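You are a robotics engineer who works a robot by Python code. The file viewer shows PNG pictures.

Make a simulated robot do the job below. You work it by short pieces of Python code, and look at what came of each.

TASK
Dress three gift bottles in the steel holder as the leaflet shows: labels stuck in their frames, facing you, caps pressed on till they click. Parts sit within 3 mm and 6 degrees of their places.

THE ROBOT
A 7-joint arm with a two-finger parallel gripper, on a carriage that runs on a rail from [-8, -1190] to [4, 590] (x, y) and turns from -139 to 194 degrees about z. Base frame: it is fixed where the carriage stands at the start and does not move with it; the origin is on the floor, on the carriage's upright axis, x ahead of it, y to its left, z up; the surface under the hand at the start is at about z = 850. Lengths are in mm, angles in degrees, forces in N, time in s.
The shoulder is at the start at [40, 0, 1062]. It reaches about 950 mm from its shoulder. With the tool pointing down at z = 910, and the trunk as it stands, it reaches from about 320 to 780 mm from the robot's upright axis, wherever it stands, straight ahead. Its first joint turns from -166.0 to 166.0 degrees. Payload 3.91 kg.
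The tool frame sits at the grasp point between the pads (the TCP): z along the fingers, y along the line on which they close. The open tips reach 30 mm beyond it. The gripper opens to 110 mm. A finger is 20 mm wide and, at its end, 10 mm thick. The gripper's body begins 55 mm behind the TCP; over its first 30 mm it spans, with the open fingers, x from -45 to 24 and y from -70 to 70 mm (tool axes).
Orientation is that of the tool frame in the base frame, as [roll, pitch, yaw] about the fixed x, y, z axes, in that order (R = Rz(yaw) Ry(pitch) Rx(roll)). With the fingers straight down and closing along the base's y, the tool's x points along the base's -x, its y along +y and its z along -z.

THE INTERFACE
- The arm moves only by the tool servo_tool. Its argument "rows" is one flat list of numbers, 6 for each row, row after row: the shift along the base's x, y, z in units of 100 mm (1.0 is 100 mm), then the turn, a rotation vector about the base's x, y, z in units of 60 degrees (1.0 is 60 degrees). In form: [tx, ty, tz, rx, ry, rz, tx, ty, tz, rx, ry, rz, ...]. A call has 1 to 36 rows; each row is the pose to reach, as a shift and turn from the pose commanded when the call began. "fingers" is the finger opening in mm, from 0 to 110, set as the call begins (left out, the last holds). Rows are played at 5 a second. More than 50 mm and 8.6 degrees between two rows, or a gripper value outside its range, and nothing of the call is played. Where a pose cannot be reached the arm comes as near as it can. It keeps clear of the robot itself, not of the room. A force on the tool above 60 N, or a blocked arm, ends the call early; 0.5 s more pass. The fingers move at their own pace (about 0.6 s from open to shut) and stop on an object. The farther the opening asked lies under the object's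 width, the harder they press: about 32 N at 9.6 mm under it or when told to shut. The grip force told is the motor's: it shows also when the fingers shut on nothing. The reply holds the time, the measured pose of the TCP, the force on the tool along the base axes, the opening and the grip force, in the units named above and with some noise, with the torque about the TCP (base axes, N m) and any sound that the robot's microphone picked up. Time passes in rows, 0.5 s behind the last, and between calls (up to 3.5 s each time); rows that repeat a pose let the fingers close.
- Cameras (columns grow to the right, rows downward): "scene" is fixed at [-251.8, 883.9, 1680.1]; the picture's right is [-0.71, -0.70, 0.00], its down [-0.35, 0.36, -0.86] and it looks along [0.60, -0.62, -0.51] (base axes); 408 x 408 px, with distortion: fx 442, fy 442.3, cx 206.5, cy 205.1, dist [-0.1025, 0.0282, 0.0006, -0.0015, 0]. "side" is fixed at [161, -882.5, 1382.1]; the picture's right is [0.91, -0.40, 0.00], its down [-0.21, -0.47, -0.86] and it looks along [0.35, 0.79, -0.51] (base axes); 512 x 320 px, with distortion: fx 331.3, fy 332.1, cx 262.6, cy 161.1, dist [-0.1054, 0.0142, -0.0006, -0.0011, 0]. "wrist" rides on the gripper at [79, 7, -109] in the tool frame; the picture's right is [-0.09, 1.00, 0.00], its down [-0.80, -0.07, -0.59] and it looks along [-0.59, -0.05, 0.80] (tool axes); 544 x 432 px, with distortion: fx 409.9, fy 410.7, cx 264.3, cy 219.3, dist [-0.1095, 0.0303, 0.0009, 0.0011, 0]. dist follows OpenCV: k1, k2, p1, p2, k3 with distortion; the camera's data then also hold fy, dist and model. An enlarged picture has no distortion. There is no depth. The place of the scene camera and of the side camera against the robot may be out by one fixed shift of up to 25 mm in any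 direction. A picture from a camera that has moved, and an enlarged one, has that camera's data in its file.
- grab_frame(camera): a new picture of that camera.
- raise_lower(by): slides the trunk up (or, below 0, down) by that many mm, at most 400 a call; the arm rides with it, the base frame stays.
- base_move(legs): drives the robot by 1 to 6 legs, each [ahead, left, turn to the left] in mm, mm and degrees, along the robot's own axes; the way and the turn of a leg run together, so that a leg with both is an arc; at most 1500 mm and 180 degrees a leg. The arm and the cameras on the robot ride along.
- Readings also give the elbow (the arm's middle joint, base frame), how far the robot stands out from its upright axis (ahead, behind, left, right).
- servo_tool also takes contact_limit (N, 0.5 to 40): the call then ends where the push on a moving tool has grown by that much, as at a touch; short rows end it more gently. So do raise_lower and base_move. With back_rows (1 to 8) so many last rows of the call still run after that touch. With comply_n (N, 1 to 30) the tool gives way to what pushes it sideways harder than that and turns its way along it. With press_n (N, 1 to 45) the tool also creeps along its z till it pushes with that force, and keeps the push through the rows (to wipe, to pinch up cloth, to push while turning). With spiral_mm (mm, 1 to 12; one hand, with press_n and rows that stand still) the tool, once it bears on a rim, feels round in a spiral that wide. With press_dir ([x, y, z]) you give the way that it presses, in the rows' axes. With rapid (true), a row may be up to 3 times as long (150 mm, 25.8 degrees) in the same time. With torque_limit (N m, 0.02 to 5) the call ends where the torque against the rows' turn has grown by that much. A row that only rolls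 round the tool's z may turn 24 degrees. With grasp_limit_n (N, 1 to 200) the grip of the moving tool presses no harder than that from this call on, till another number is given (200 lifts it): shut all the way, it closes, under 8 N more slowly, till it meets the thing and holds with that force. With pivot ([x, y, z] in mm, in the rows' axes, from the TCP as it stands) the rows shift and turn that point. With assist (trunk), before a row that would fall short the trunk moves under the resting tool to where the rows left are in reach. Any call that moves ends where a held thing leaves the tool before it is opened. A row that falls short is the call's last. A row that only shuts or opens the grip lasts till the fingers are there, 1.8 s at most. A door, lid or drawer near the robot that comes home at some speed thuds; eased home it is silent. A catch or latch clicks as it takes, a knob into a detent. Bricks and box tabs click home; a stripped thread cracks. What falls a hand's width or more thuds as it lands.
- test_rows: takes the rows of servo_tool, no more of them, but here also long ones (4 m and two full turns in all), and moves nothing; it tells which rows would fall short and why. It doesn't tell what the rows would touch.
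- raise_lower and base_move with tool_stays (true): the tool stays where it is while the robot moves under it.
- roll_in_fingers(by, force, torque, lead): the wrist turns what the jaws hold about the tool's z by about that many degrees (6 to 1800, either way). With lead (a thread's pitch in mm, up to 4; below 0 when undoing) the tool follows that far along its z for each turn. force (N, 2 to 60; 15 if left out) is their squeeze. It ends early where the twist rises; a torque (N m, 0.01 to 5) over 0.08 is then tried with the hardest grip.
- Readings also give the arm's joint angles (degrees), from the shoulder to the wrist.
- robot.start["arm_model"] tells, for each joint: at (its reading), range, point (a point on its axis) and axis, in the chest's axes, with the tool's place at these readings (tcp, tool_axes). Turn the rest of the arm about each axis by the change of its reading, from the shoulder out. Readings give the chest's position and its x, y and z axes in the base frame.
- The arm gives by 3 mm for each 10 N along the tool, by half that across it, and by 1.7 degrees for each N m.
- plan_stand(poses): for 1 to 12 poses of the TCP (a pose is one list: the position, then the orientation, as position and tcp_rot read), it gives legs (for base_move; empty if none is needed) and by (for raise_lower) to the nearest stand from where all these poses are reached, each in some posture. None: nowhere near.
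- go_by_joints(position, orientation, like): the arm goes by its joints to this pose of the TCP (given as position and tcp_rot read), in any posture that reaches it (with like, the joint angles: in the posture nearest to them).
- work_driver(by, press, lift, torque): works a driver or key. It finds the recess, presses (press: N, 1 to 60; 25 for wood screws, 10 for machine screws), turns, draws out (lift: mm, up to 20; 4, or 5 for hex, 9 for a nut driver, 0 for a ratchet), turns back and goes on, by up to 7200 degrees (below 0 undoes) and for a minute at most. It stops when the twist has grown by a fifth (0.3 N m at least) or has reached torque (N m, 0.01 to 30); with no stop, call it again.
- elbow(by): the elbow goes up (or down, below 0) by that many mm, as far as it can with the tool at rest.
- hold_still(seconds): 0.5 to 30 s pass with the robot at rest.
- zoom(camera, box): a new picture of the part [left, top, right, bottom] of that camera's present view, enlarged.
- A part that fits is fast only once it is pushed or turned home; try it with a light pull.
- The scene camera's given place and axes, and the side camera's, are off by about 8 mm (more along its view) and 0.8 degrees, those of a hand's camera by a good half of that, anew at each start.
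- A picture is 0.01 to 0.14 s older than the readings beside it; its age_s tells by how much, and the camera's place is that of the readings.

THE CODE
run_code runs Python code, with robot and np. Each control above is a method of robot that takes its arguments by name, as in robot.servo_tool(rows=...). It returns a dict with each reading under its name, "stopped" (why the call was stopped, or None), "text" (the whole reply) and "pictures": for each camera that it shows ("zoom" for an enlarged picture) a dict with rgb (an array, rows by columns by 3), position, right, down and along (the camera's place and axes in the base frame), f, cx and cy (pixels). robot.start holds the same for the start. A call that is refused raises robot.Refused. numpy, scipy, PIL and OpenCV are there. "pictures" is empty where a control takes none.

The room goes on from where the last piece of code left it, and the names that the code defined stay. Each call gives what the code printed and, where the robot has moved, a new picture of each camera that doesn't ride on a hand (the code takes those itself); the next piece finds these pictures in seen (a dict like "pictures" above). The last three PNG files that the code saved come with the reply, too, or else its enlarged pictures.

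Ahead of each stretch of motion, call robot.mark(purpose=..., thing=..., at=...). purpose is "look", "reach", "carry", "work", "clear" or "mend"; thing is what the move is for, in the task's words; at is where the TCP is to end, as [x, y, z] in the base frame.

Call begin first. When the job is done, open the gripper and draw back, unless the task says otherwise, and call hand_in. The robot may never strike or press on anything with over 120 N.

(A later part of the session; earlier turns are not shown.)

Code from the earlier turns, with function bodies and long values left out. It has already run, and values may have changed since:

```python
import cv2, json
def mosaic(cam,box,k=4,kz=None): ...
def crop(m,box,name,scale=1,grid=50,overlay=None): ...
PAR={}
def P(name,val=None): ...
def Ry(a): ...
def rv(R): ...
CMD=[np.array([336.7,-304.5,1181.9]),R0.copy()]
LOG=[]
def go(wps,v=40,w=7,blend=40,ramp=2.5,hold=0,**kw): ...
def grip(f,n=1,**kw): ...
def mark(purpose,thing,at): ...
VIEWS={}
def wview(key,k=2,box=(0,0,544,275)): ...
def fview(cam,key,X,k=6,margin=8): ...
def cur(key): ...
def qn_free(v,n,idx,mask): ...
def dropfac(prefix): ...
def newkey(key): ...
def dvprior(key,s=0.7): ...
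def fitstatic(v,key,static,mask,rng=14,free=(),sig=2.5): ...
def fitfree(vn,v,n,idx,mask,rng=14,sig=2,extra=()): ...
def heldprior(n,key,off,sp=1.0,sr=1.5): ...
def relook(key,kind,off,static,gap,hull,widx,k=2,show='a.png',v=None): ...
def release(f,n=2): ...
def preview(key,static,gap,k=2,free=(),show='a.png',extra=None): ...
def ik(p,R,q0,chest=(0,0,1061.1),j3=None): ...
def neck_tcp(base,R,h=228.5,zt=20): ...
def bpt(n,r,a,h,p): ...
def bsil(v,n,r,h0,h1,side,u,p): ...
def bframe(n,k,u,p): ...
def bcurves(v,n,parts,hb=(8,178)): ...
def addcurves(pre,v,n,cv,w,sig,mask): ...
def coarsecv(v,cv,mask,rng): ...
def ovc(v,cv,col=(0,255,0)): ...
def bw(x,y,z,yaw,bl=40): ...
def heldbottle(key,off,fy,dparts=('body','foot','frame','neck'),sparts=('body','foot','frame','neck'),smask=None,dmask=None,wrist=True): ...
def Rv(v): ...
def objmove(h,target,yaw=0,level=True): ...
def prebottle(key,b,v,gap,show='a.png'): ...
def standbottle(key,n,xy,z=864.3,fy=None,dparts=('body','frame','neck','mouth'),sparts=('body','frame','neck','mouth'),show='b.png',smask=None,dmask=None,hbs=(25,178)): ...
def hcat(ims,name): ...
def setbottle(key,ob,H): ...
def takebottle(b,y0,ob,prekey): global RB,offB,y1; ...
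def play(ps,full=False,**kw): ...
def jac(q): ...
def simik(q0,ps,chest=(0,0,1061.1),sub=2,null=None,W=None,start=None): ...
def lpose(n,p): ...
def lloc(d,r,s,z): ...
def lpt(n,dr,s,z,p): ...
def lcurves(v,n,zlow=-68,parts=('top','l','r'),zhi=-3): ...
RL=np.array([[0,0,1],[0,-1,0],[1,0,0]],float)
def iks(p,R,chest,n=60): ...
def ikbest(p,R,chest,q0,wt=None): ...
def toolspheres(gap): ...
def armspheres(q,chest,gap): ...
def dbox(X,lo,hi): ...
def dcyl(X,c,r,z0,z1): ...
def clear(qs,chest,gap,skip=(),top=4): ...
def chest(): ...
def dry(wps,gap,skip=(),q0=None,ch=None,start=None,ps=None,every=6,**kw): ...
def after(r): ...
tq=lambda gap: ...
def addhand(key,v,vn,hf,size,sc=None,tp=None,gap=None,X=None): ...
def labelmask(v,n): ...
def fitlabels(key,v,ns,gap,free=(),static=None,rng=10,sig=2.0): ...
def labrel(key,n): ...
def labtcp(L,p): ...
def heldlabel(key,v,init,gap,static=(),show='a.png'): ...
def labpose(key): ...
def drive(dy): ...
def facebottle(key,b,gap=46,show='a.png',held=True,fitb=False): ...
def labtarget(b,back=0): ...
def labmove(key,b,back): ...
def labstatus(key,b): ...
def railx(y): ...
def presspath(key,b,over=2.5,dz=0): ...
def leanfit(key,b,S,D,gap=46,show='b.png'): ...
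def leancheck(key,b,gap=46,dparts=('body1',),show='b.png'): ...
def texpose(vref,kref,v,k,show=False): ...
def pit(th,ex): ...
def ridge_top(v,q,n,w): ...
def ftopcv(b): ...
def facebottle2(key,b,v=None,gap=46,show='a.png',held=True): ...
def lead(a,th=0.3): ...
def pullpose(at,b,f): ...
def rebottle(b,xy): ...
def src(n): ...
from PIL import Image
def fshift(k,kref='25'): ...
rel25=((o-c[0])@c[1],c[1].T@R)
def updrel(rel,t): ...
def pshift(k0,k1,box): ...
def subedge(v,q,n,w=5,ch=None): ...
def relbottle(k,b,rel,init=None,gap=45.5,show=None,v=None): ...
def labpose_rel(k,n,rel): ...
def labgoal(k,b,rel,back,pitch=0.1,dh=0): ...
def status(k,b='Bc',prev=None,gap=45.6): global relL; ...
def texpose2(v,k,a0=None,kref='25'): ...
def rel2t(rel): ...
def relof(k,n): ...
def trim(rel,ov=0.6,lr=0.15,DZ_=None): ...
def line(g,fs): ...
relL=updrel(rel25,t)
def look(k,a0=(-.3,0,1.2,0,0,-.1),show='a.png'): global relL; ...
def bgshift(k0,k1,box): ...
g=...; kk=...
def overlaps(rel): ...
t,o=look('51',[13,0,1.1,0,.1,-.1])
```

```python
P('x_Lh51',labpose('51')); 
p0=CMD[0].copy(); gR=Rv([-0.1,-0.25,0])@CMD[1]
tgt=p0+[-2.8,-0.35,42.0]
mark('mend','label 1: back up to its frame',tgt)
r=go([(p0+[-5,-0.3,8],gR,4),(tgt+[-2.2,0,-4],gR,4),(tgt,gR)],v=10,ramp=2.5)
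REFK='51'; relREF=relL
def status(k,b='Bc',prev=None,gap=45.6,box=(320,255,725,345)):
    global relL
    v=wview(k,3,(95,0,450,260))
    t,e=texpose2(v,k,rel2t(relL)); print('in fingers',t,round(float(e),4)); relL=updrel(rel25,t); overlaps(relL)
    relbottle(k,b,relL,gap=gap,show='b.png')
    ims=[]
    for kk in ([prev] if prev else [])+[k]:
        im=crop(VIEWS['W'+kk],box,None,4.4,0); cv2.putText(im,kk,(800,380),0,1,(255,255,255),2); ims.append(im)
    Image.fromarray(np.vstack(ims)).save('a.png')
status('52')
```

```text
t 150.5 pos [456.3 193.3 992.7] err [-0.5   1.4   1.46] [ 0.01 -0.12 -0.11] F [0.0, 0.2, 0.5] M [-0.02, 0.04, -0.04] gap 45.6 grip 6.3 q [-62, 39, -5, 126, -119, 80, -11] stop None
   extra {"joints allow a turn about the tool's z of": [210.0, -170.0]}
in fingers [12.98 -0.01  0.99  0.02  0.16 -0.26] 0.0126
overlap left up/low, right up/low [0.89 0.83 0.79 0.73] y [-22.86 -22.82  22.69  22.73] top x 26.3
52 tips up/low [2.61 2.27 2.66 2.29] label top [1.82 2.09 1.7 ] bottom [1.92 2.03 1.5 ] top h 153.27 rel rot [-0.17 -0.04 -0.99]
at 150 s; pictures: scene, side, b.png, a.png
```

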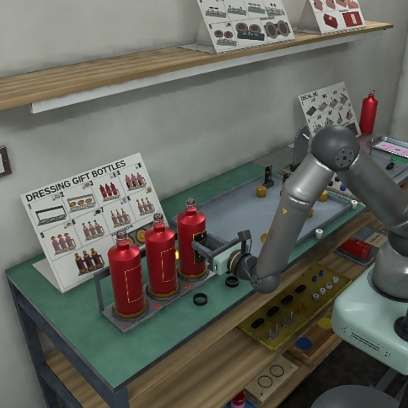

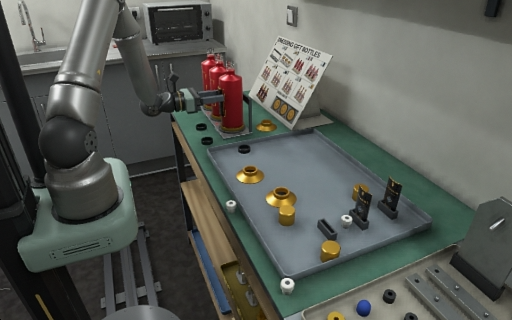

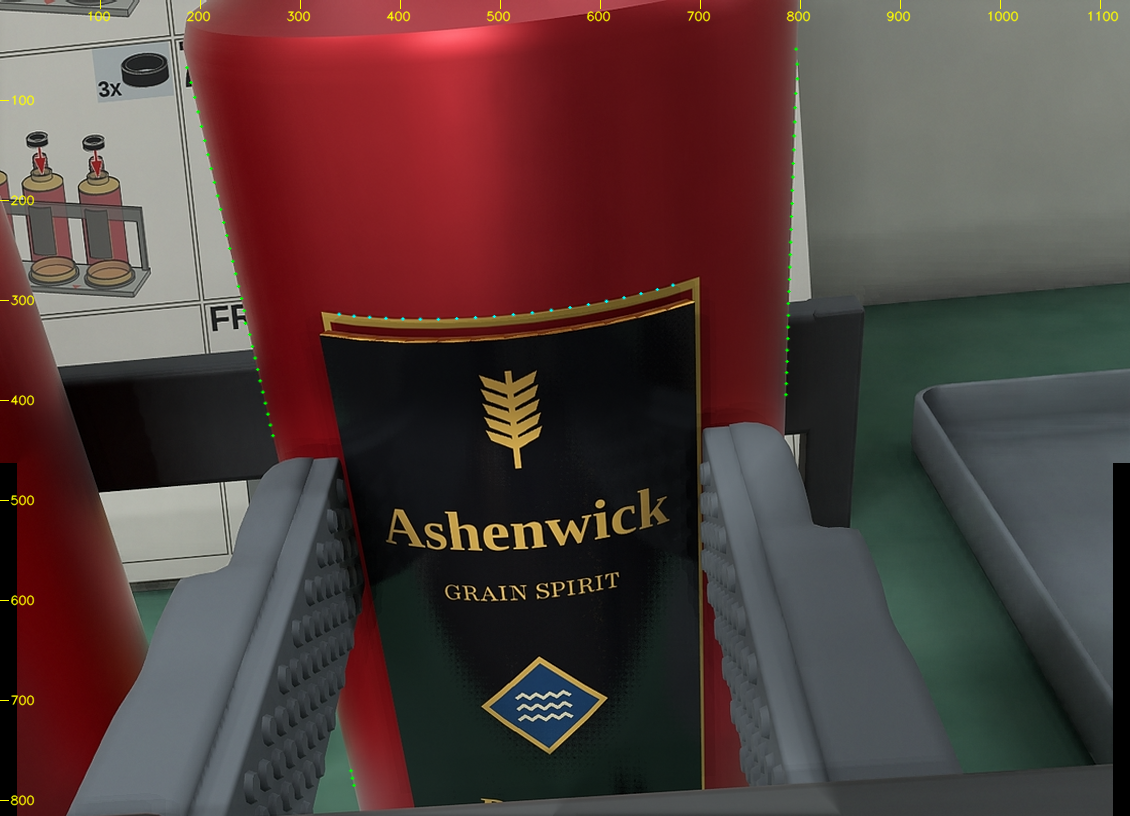

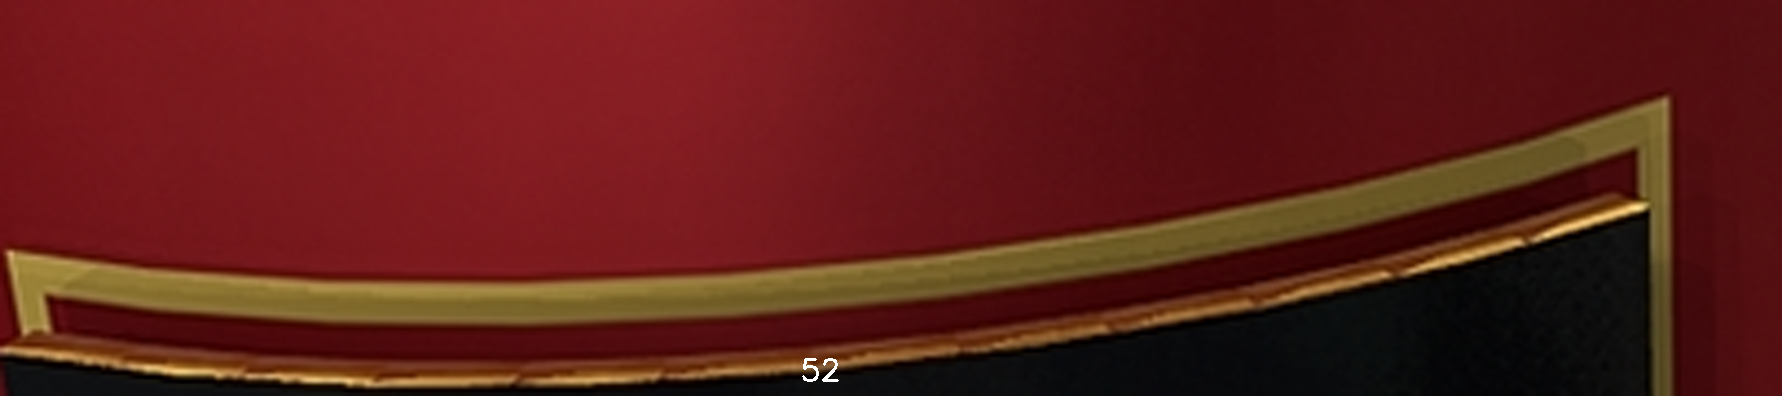

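```python
def labarc(k,b,rel,seat=-1.45,pitch=0.33,dh=0.2,phi=1.8):
    p0,R0_=labgoal(k,b,rel,seat,pitch,dh); n='Bq'+k
    o=PAR['x_'+n][:3]+(CMD[0]-cur(k)[0]); piv=o+[39.5,0,0]
    def at(f,ex=0): Q=Ry(f); return (piv+Q@(p0-piv)+ex*(Q@R0_)[:,2],Q@R0_)
    print('seat',p0-CMD[0],rv(R0_@CMD[1].T),'piv',piv); return at
at=labarc('52','Bc',relL); phi=1.8
ps=[at(0,-2.2),at(0,-1.1),at(0,-0.3),at(0,0.5),at(phi*.25,.7),at(phi*.5,.8),at(phi*.75,.9),at(phi,1.0),at(phi,2.0),at(phi,2.9),at(phi,3.4)]
ps+=[ps[-1]]*4
print(np.array([p for p,R in ps]))
mark('work','label 1: press it on',ps[-1][0])
r=play(ps)
PAR['x_Bc_lean']=np.r_[PAR['x_Bq52'][:3]+[0.5,0,1.25],0,1.8]
v=wview('53',3,(95,0,450,260))
t,e=texpose2(v,'53',rel2t(relL)); print('in fingers',t,round(float(e),4)); relL=updrel(rel25,t); overlaps(relL)
c=cur('53'); init=np.r_[c[0][0]+30+32.9-127*np.sin(np.radians(1.8)),c[0][1]-0.3,c[0][2]-128,0,1.8]
relbottle('53','Bc',relL,init,gap=45.6,show='b.png')
hcat([crop(VIEWS['W53'],(320,255,725,345),None,4.4,0)],'a.png')
leancheck('53','Bc',show=None)
```

```text
seat [ 3.38 -0.14 -0.37] [0.17 0.36 0.25] piv [562.11 191.04 864.19]
[[457.98 191.79 990.89]
 [459.08 191.77 990.88]
 [459.88 191.76 990.87]
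 [460.68 191.75 990.86]
 [461.88 191.75 991.65]
 [462.99 191.75 992.43]
 [464.1  191.75 993.2 ]
 [465.21 191.75 993.97]
 [466.21 191.73 993.92]
 [467.11 191.72 993.89]
 [467.61 191.71 993.87]
 [467.61 191.71 993.87]
 [467.61 191.71 993.87]
 [467.61 191.71 993.87]
 [467.61 191.71 993.87]]
t 153.5 pos [464.6 193.1 995. ] err [-3.01  1.39  1.13] [-0.15  0.02  0.24] F [-7.8, 0.5, -0.6] M [0.04, -0.02, 0.01] gap 45.6 grip 6.2 q [-60, 38, -5, 126, -121, 77, -12] stop None
   extra {'mean force': [-7.6, 0.17, -0.7], "joints allow a turn about the tool's z of": [220.0, -170.0]}
in fingers [12.93  0.01  0.68 -0.42  0.37 -0.11] 0.0117
overlap left up/low, right up/low [1.01 0.88 1.26 1.13] y [-22.84 -22.85  22.71  22.69] top x 26.25
53 tips up/low [-0.74 -0.66 -0.54 -0.4 ] label top [-1.2  -1.52 -1.33] bottom [-0.81 -0.81 -0.55] top h 152.16 rel rot [ 0.21  0.42 -0.81]
Bc53 [523.06 191.52 862.31  -0.1    1.41] was [522.9  191.45 865.33  -0.     0.  ]
at 154 s; pictures: scene, side, b.png, a.png
```

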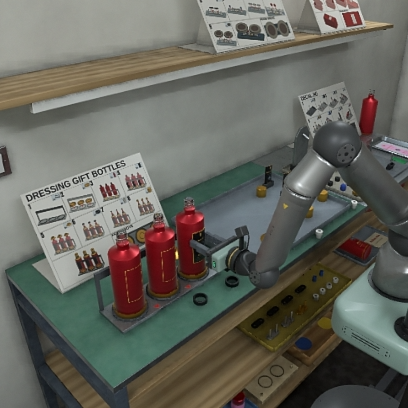

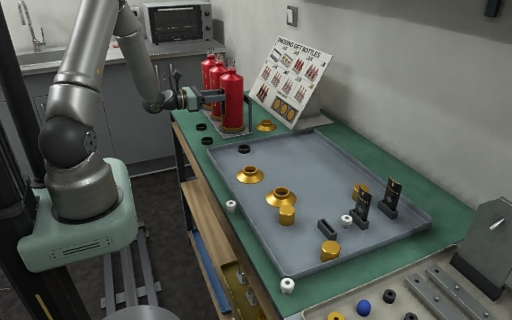

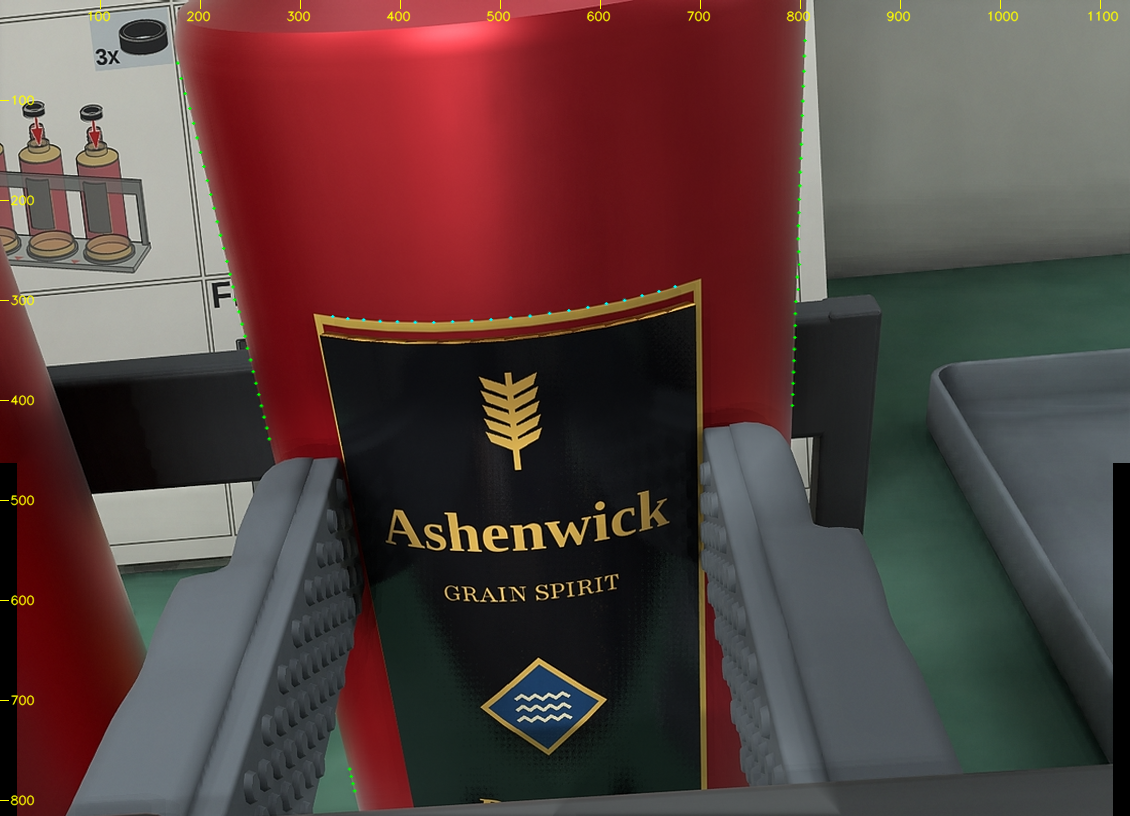

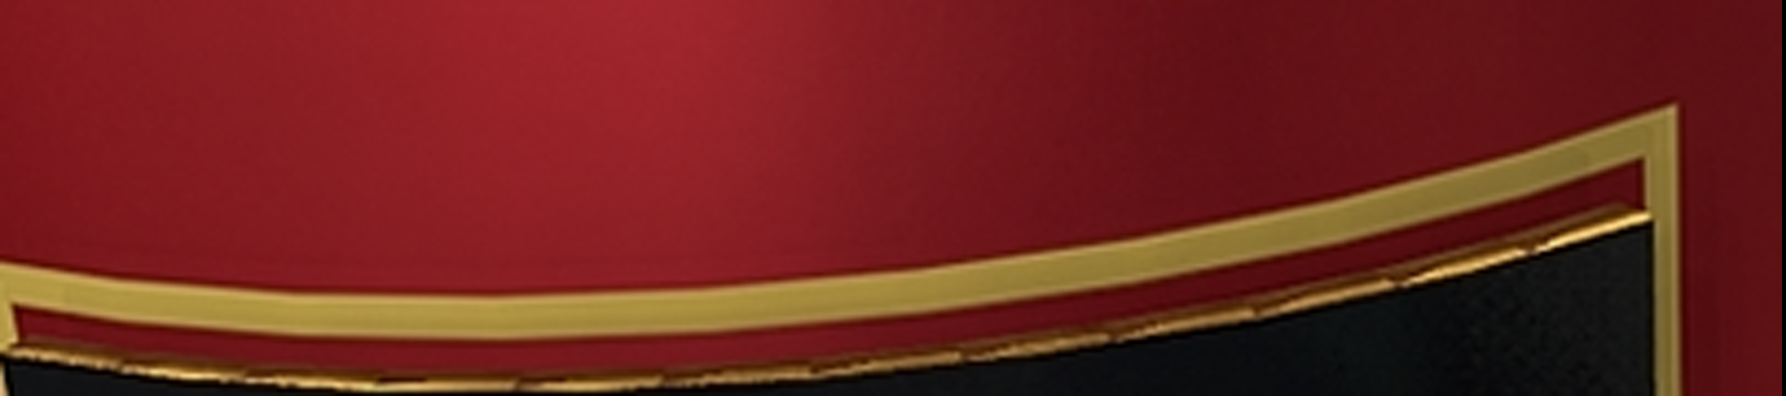

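```python
ps=[at(phi,2.2),at(phi,1.1),at(phi*.7,.9),at(phi*.45,.8),at(0.45,.8)]
ps+=[ps[-1]]*2
mark('work','label 1: ease off',ps[-1][0])
r=play(ps)
status('54',prev='53')
leancheck('54','Bc',show=None)
```

```text
t 155.0 pos [460.8 191.5 992.5] err [-1.18 -0.25  0.85] [ 0.04 -0.04 -0.26] F [-0.7, 0.9, 0.7] M [0.05, -0.01, 0.09] gap 45.6 grip 6.3 q [-61, 39, -5, 126, -120, 79, -11] stop None
   extra {'mean force': [-0.71, 0.85, 0.24], "joints allow a turn about the tool's z of": [210.0, -170.0]}
in fingers [12.91  0.04  0.69 -0.38  0.4  -0.06] 0.0118
overlap left up/low, right up/low [1.02 0.88 1.23 1.09] y [-22.82 -22.85  22.73  22.7 ] top x 26.23
54 tips up/low [-0.5  -0.61 -0.28 -0.32] label top [-0.99 -1.38 -1.31] bottom [-0.53 -0.54 -0.38] top h 152.76 rel rot [ 0.25  0.5  -1.19]
Bc54 [523.06 191.28 864.96   0.13   0.19] was [522.9  191.45 865.33  -0.     0.  ]
at 155 s; pictures: scene, side, b.png, a.png
```

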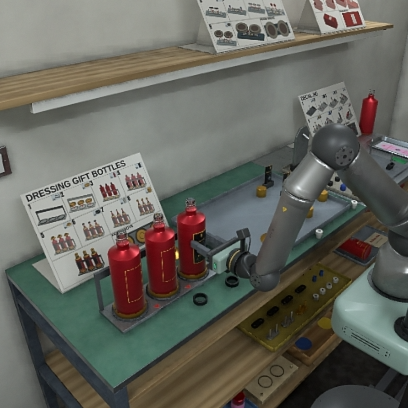

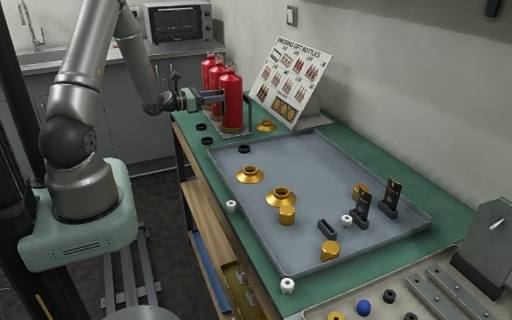

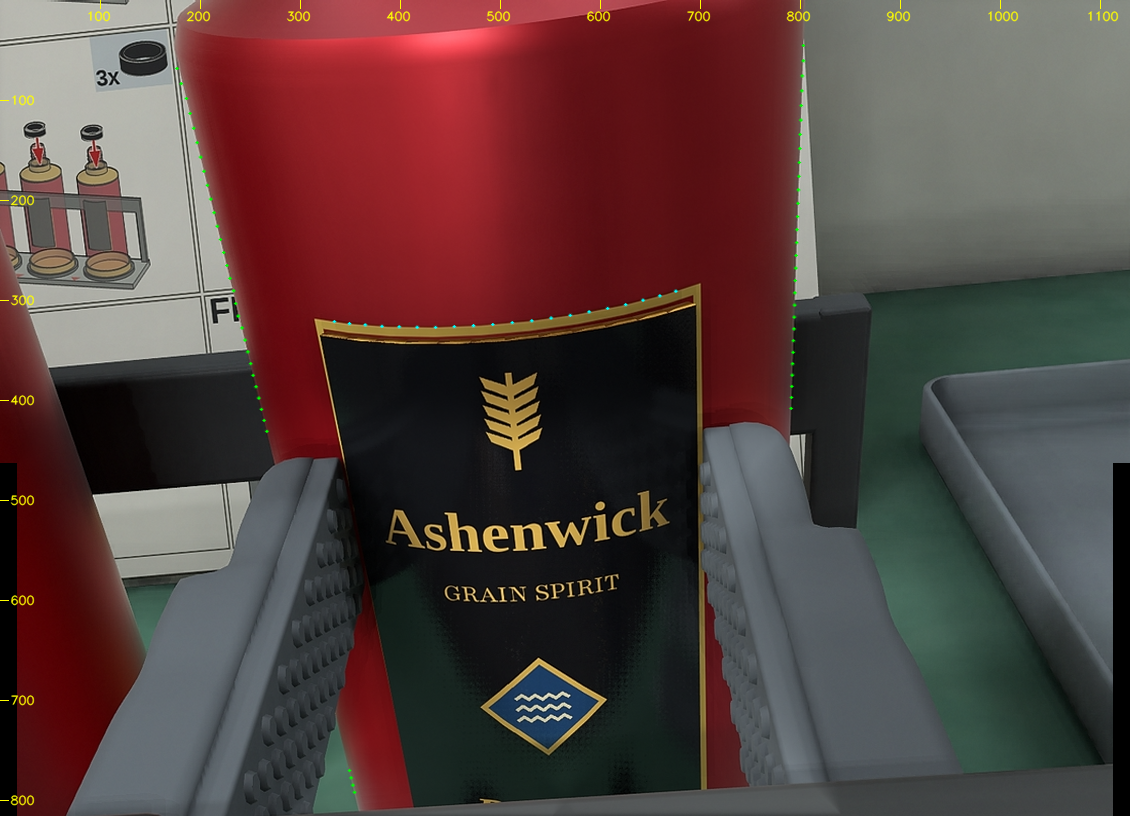

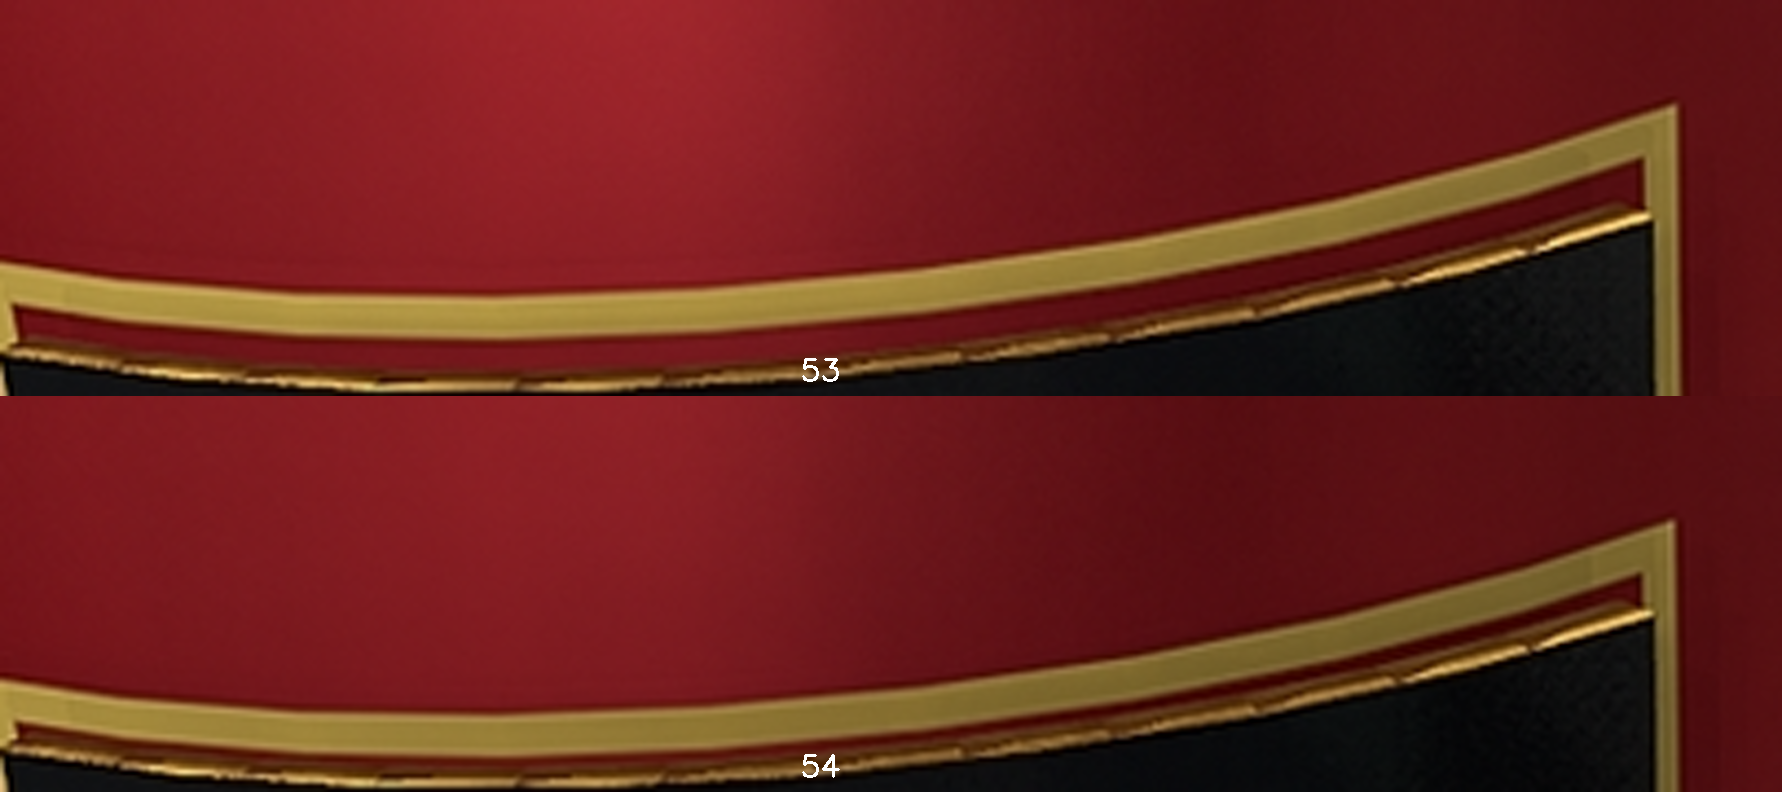

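```python
v=mosaic('side',[245,30,340,135],6); v2=mosaic('scene',[15,145,170,300],6)
crop(v,[0,0,3000,3000],'a.png',2.0,0); crop(v2,[0,0,3000,3000],'b.png',1.8,0)
print([ (k,VIEWS[k]['rgb'].shape) for k in VIEWS if k.startswith('W')][:30])
import os; print([f for f in os.listdir('.') if f.endswith('png') and 'zoom' not in f][:60])
```

```text
[('W1', (888, 1758, 3)), ('W2', (590, 1172, 3)), ('W3', (590, 1172, 3)), ('W4', (590, 1172, 3)), ('W5', (590, 1172, 3)), ('W6', (590, 1172, 3)), ('W7', (590, 1172, 3)), ('W8', (590, 1172, 3)), ('W9', (590, 1172, 3)), ('W10', (590, 1172, 3)), ('W11', (451, 568, 3)), ('W12', (451, 568, 3)), ('W13', (451, 568, 3)), ('W14', (451, 568, 3)), ('W15', (451, 568, 3)), ('W16', (451, 568, 3)), ('W18', (888, 1758, 3)), ('W19', (993, 1216, 3)), ('W20', (989, 1047, 3)), ('W21', (989, 1047, 3)), ('W22', (989, 1047, 3)), ('W23', (989, 1047, 3)), ('W24', (816, 1130, 3)), ('W25', (816, 1130, 3)), ('W26', (816, 1130, 3)), ('W27', (816, 1130, 3)), ('W28', (816, 1130, 3)), ('W29', (816, 1130, 3)), ('W30', (816, 1130, 3)), ('W31', (816, 1130, 3))]
['a.png', 'c.png', 'w.png', 'z3.png', 'z1.png', 'z2.png', 'b.png']
at 155 s; pictures: a.png, b.png
```

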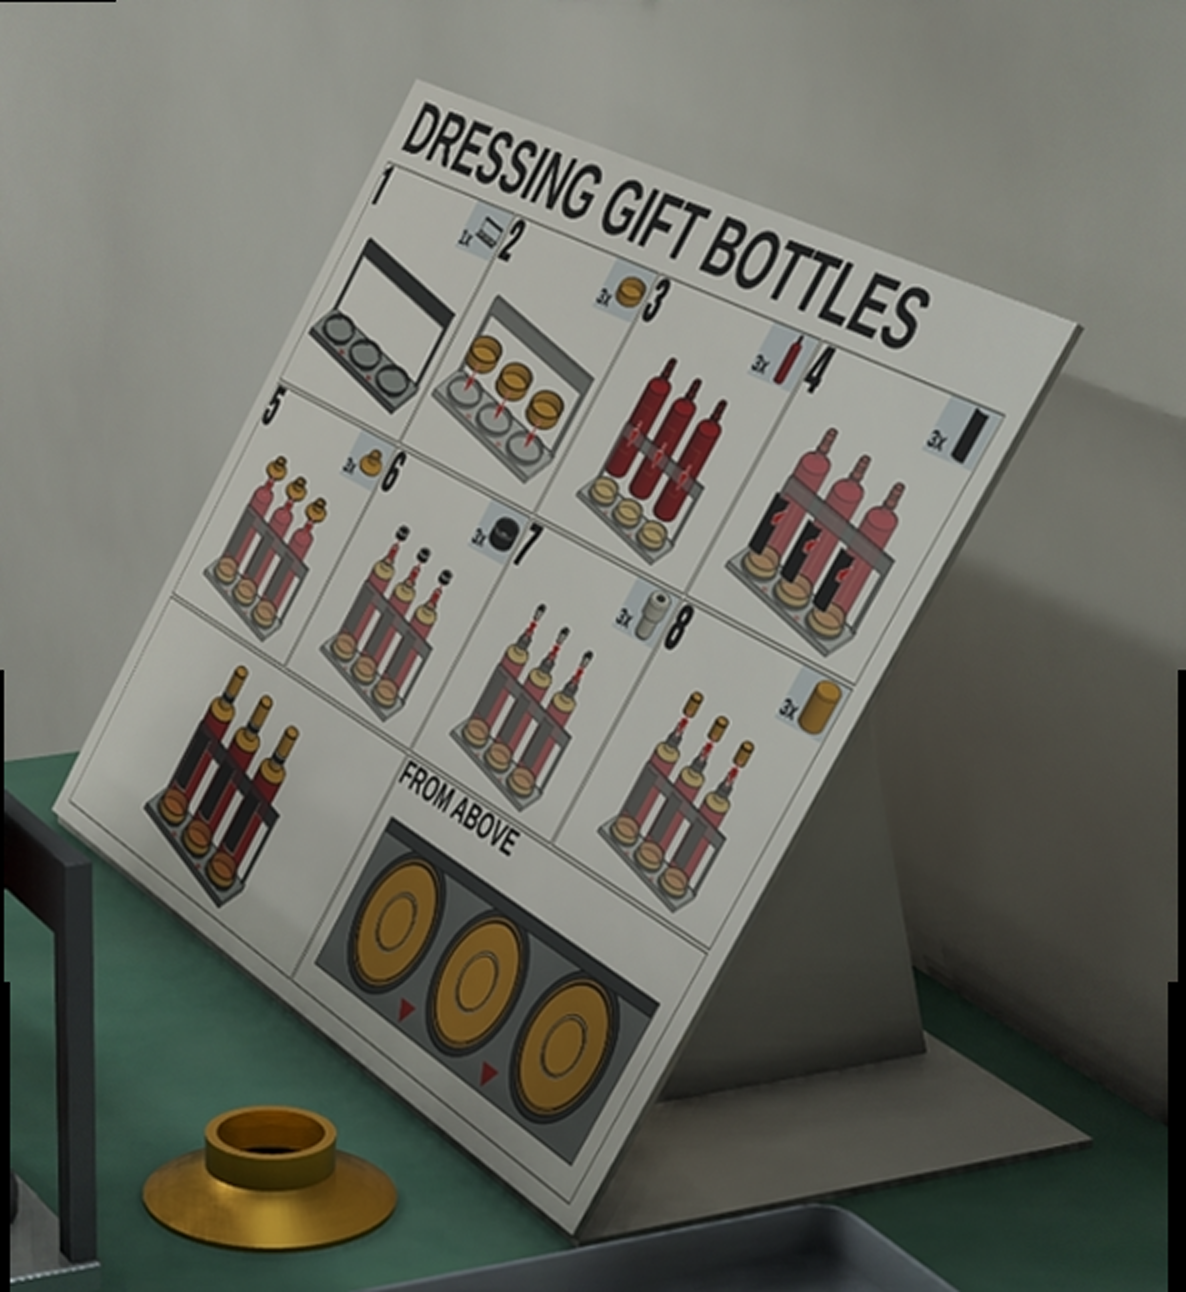

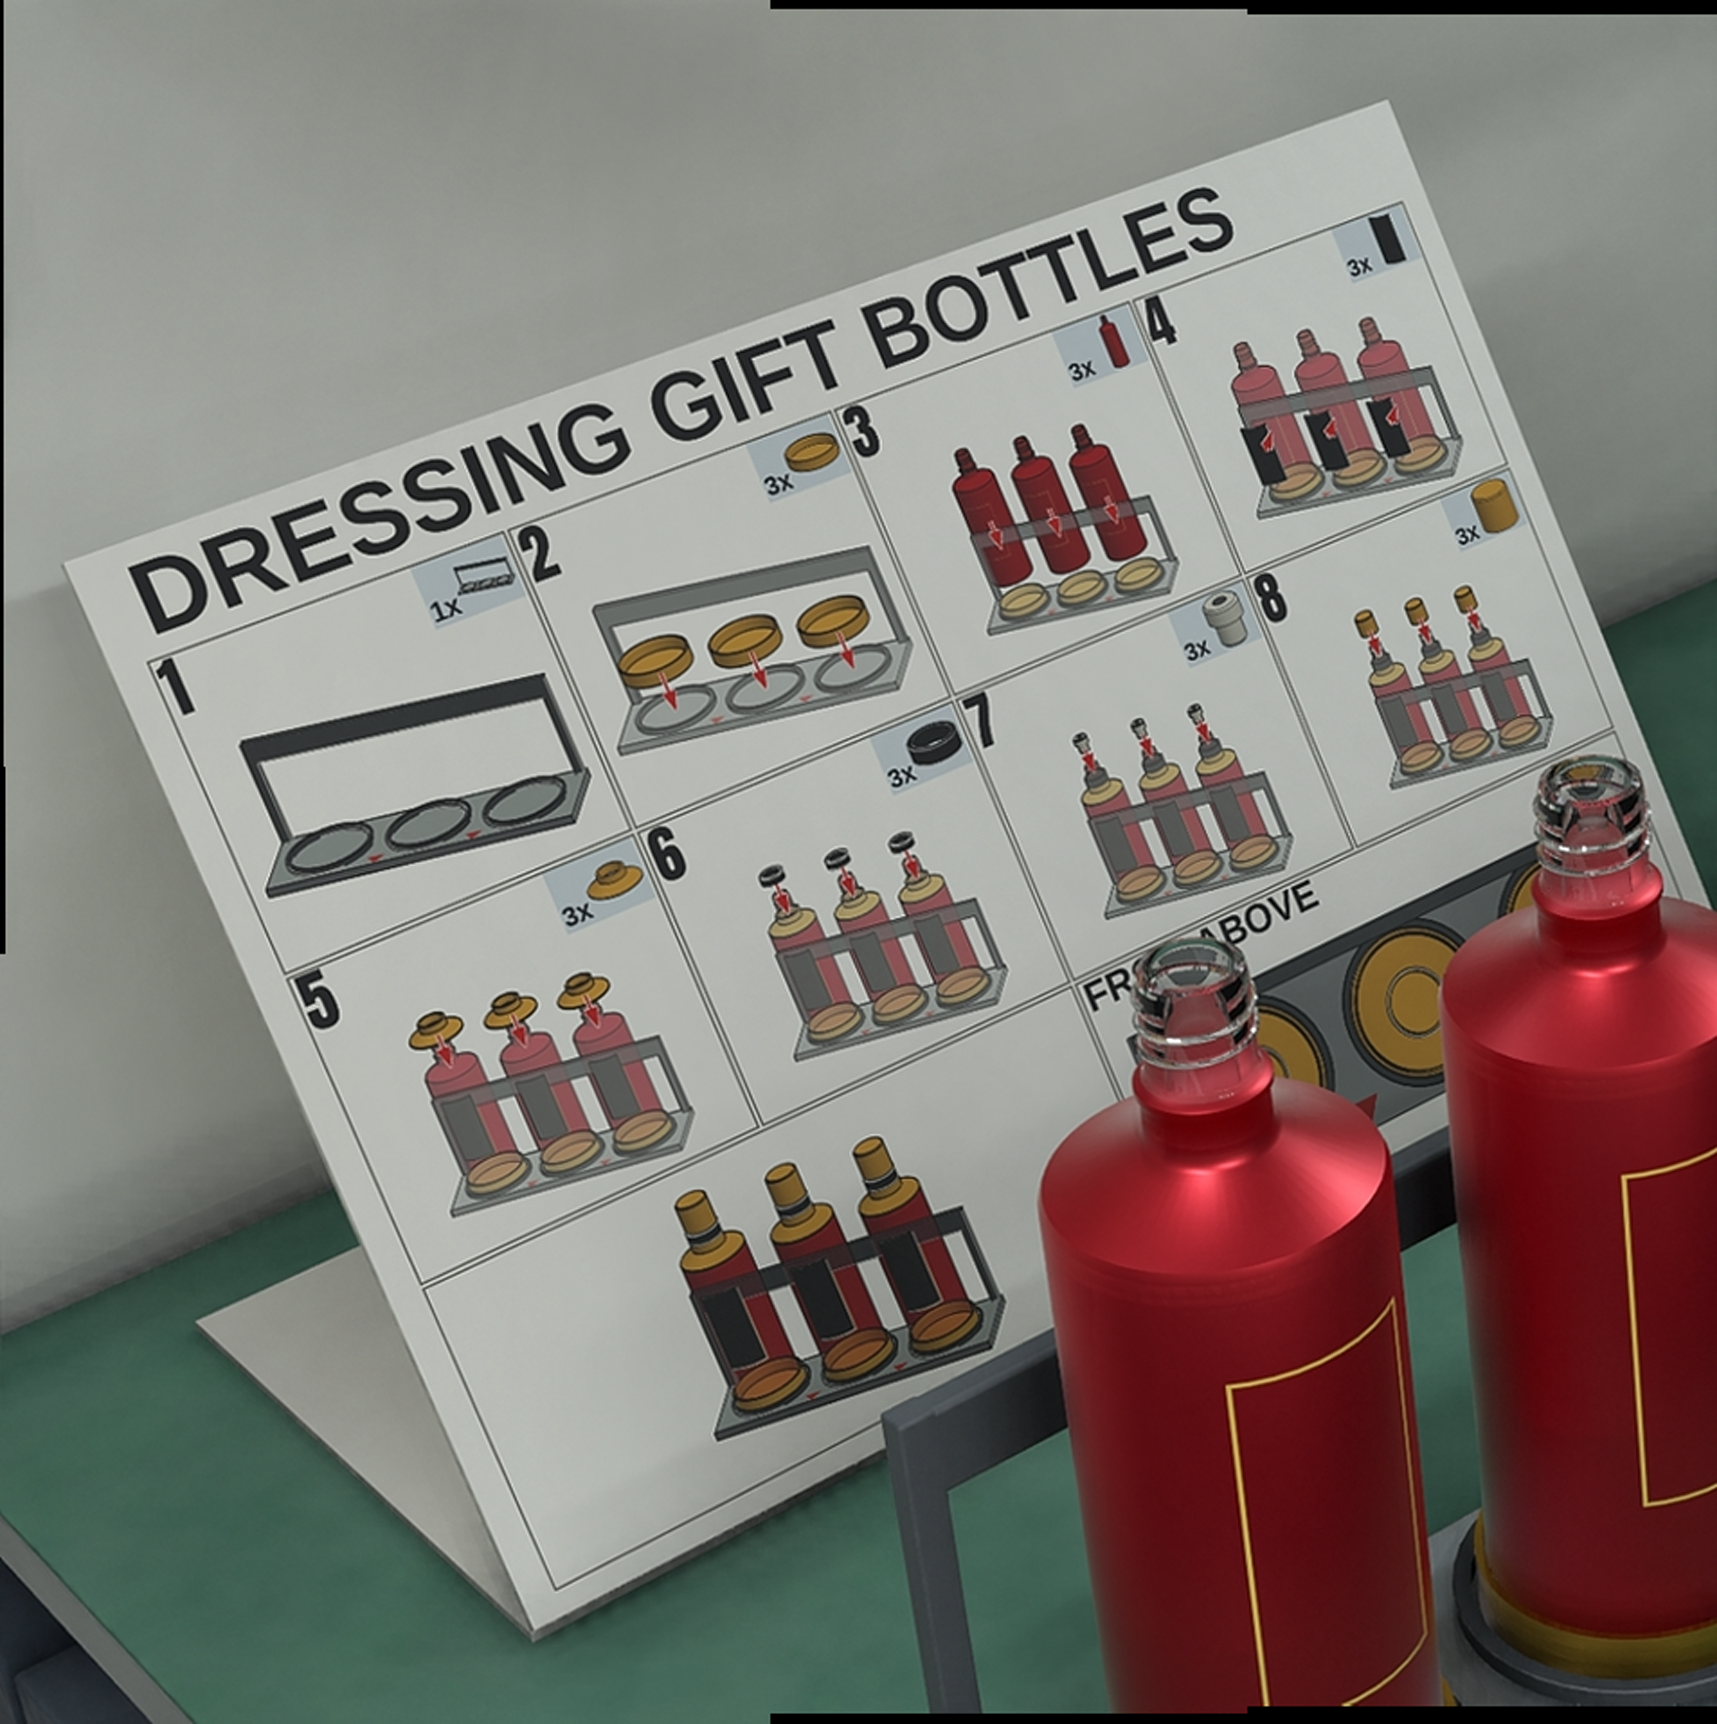

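```python
ps=[at(0.1,0),at(0,-0.8),at(-0.2,-1.3),at(-0.4,-1.6)]
ps=[(p+[0,0,0.3*min(i,1)],R) for i,(p,R) in enumerate(ps)]
ps=[(np.r_[p[:2],at(0)[0][2]+0.2],R) for p,R in ps]
ps+=[ps[-1]]*3
print(np.array([p for p,R in ps])-CMD[0])
mark('work','light pull on the label',ps[-1][0])
r=play(ps)
status('55',prev='54')
leancheck('55','Bc',show=None)
```

```text
[[-1.58  0.01 -0.58]
 [-2.6   0.02 -0.58]
 [-3.54  0.03 -0.58]
 [-4.28  0.03 -0.58]
 [-4.28  0.03 -0.58]
 [-4.28  0.03 -0.58]
 [-4.28  0.03 -0.58]]
t 156.5 pos [457.4 191.8 993. ] err [-0.3   0.02  1.93] [ 0.03  0.19 -0.17] F [0.3, -0.5, -0.4] M [-0.01, 0.01, -0.04] gap 45.6 grip 6.6 q [-62, 39, -5, 126, -120, 80, -11] stop None
   extra {'mean force': [-0.22, -0.08, 0.18], "joints allow a turn about the tool's z of": [210.0, -170.0]}
in fingers [12.91  0.04  0.69 -0.37  0.4  -0.07] 0.0123
overlap left up/low, right up/low [1.02 0.88 1.23 1.09] y [-22.82 -22.85  22.73  22.7 ] top x 26.23
55 tips up/low [2.34 2.59 2.4  2.71] label top [2.03 2.43 2.07] bottom [1.68 2.27 2.14] top h 152.34 rel rot [ 0.23 -0.1  -1.18]
Bc55 [523.08 191.5  865.13   0.15   0.17] was [522.9  191.45 865.33  -0.     0.  ]
at 157 s; pictures: scene, side, b.png, a.png
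```

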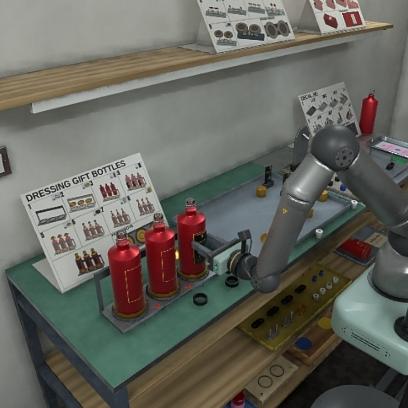

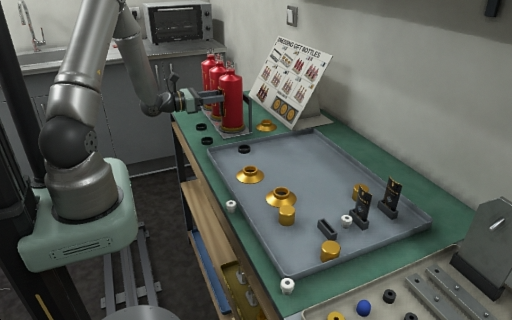

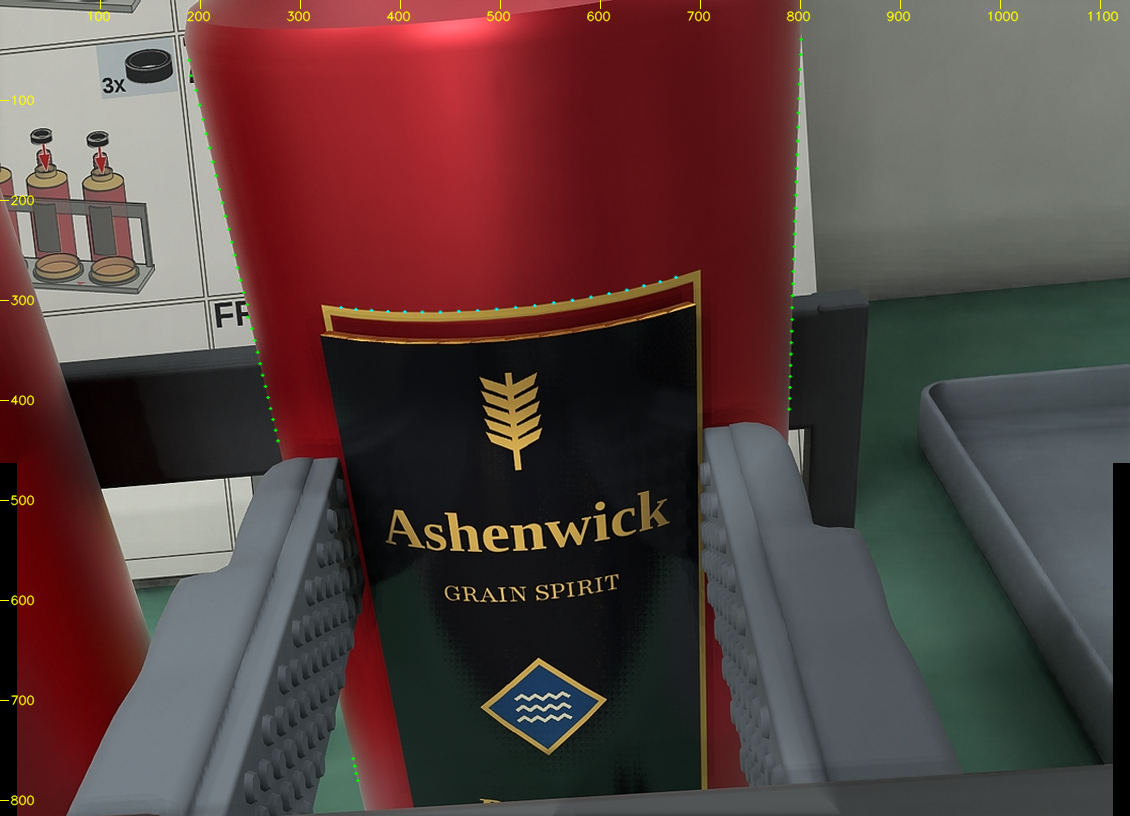

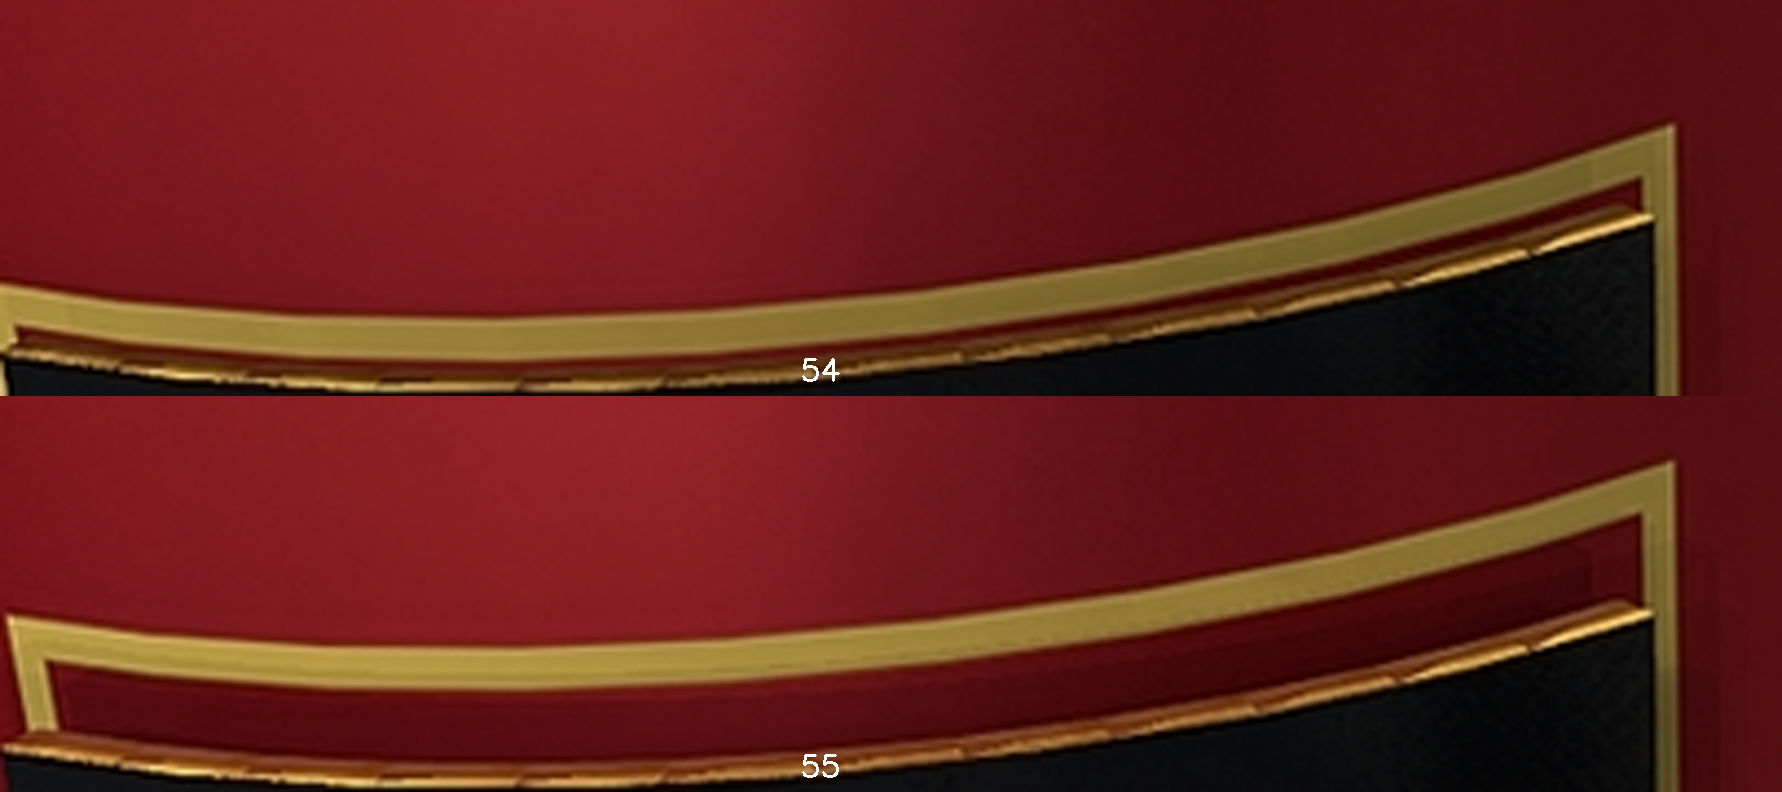

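```python
c51,r51=[(c,r) for c,r in LOG if abs(r['time_s']-148.6)<0.05][0]
gR=Rv([0,0.05,0.35])@c51[1]; gp=c51[0]+[0.1,-0.1,0.7]
print(gp,rv(gR@RL.T))
mark('mend','label 1: stand it on the coaster rim',gp)
r=go([(gp+[-2.8,0,6],gR,4),(gp,gR)],v=12,ramp=2.5)
t,o=look('56',rel2t(relL),show=None)
X=np.array([[488,191.5+s*40,z] for s in(-1,1) for z in(855,985)],float)
ims=[crop(VIEWS['W56'],[200,0,900,816],None,1.0,0)]
for cam in('scene','side'):
    v=fview(cam,'56z',X,6,4); ims.append(crop(v,[0,0,3000,3000],None,816/v['rgb'].shape[0],0))
hcat(ims,'b.png')
```

```text
[459.7  192.15 949.94] [ 0.04  0.52 -0.64]
t 158.0 pos [459.8 192.8 952.7] err [0.1  0.65 2.76] [ 0.04 -0.34 -0.36] F [-0.6, 1.1, 0.6] M [0.02, -0.01, -0.02] gap 45.6 grip 6.9 q [-61, 46, -5, 124, -120, 82, -7] stop None
   extra {"joints allow a turn about the tool's z of": [210.0, -180.0]}
56 in fingers [12.91  0.04  0.69 -0.38  0.39 -0.07] 0.0137
overlap left up/low, right up/low [1.01 0.87 1.23 1.09] y [-22.82 -22.85  22.73  22.7 ] top x 26.23
at 158 s; pictures: scene, side, b.png
```

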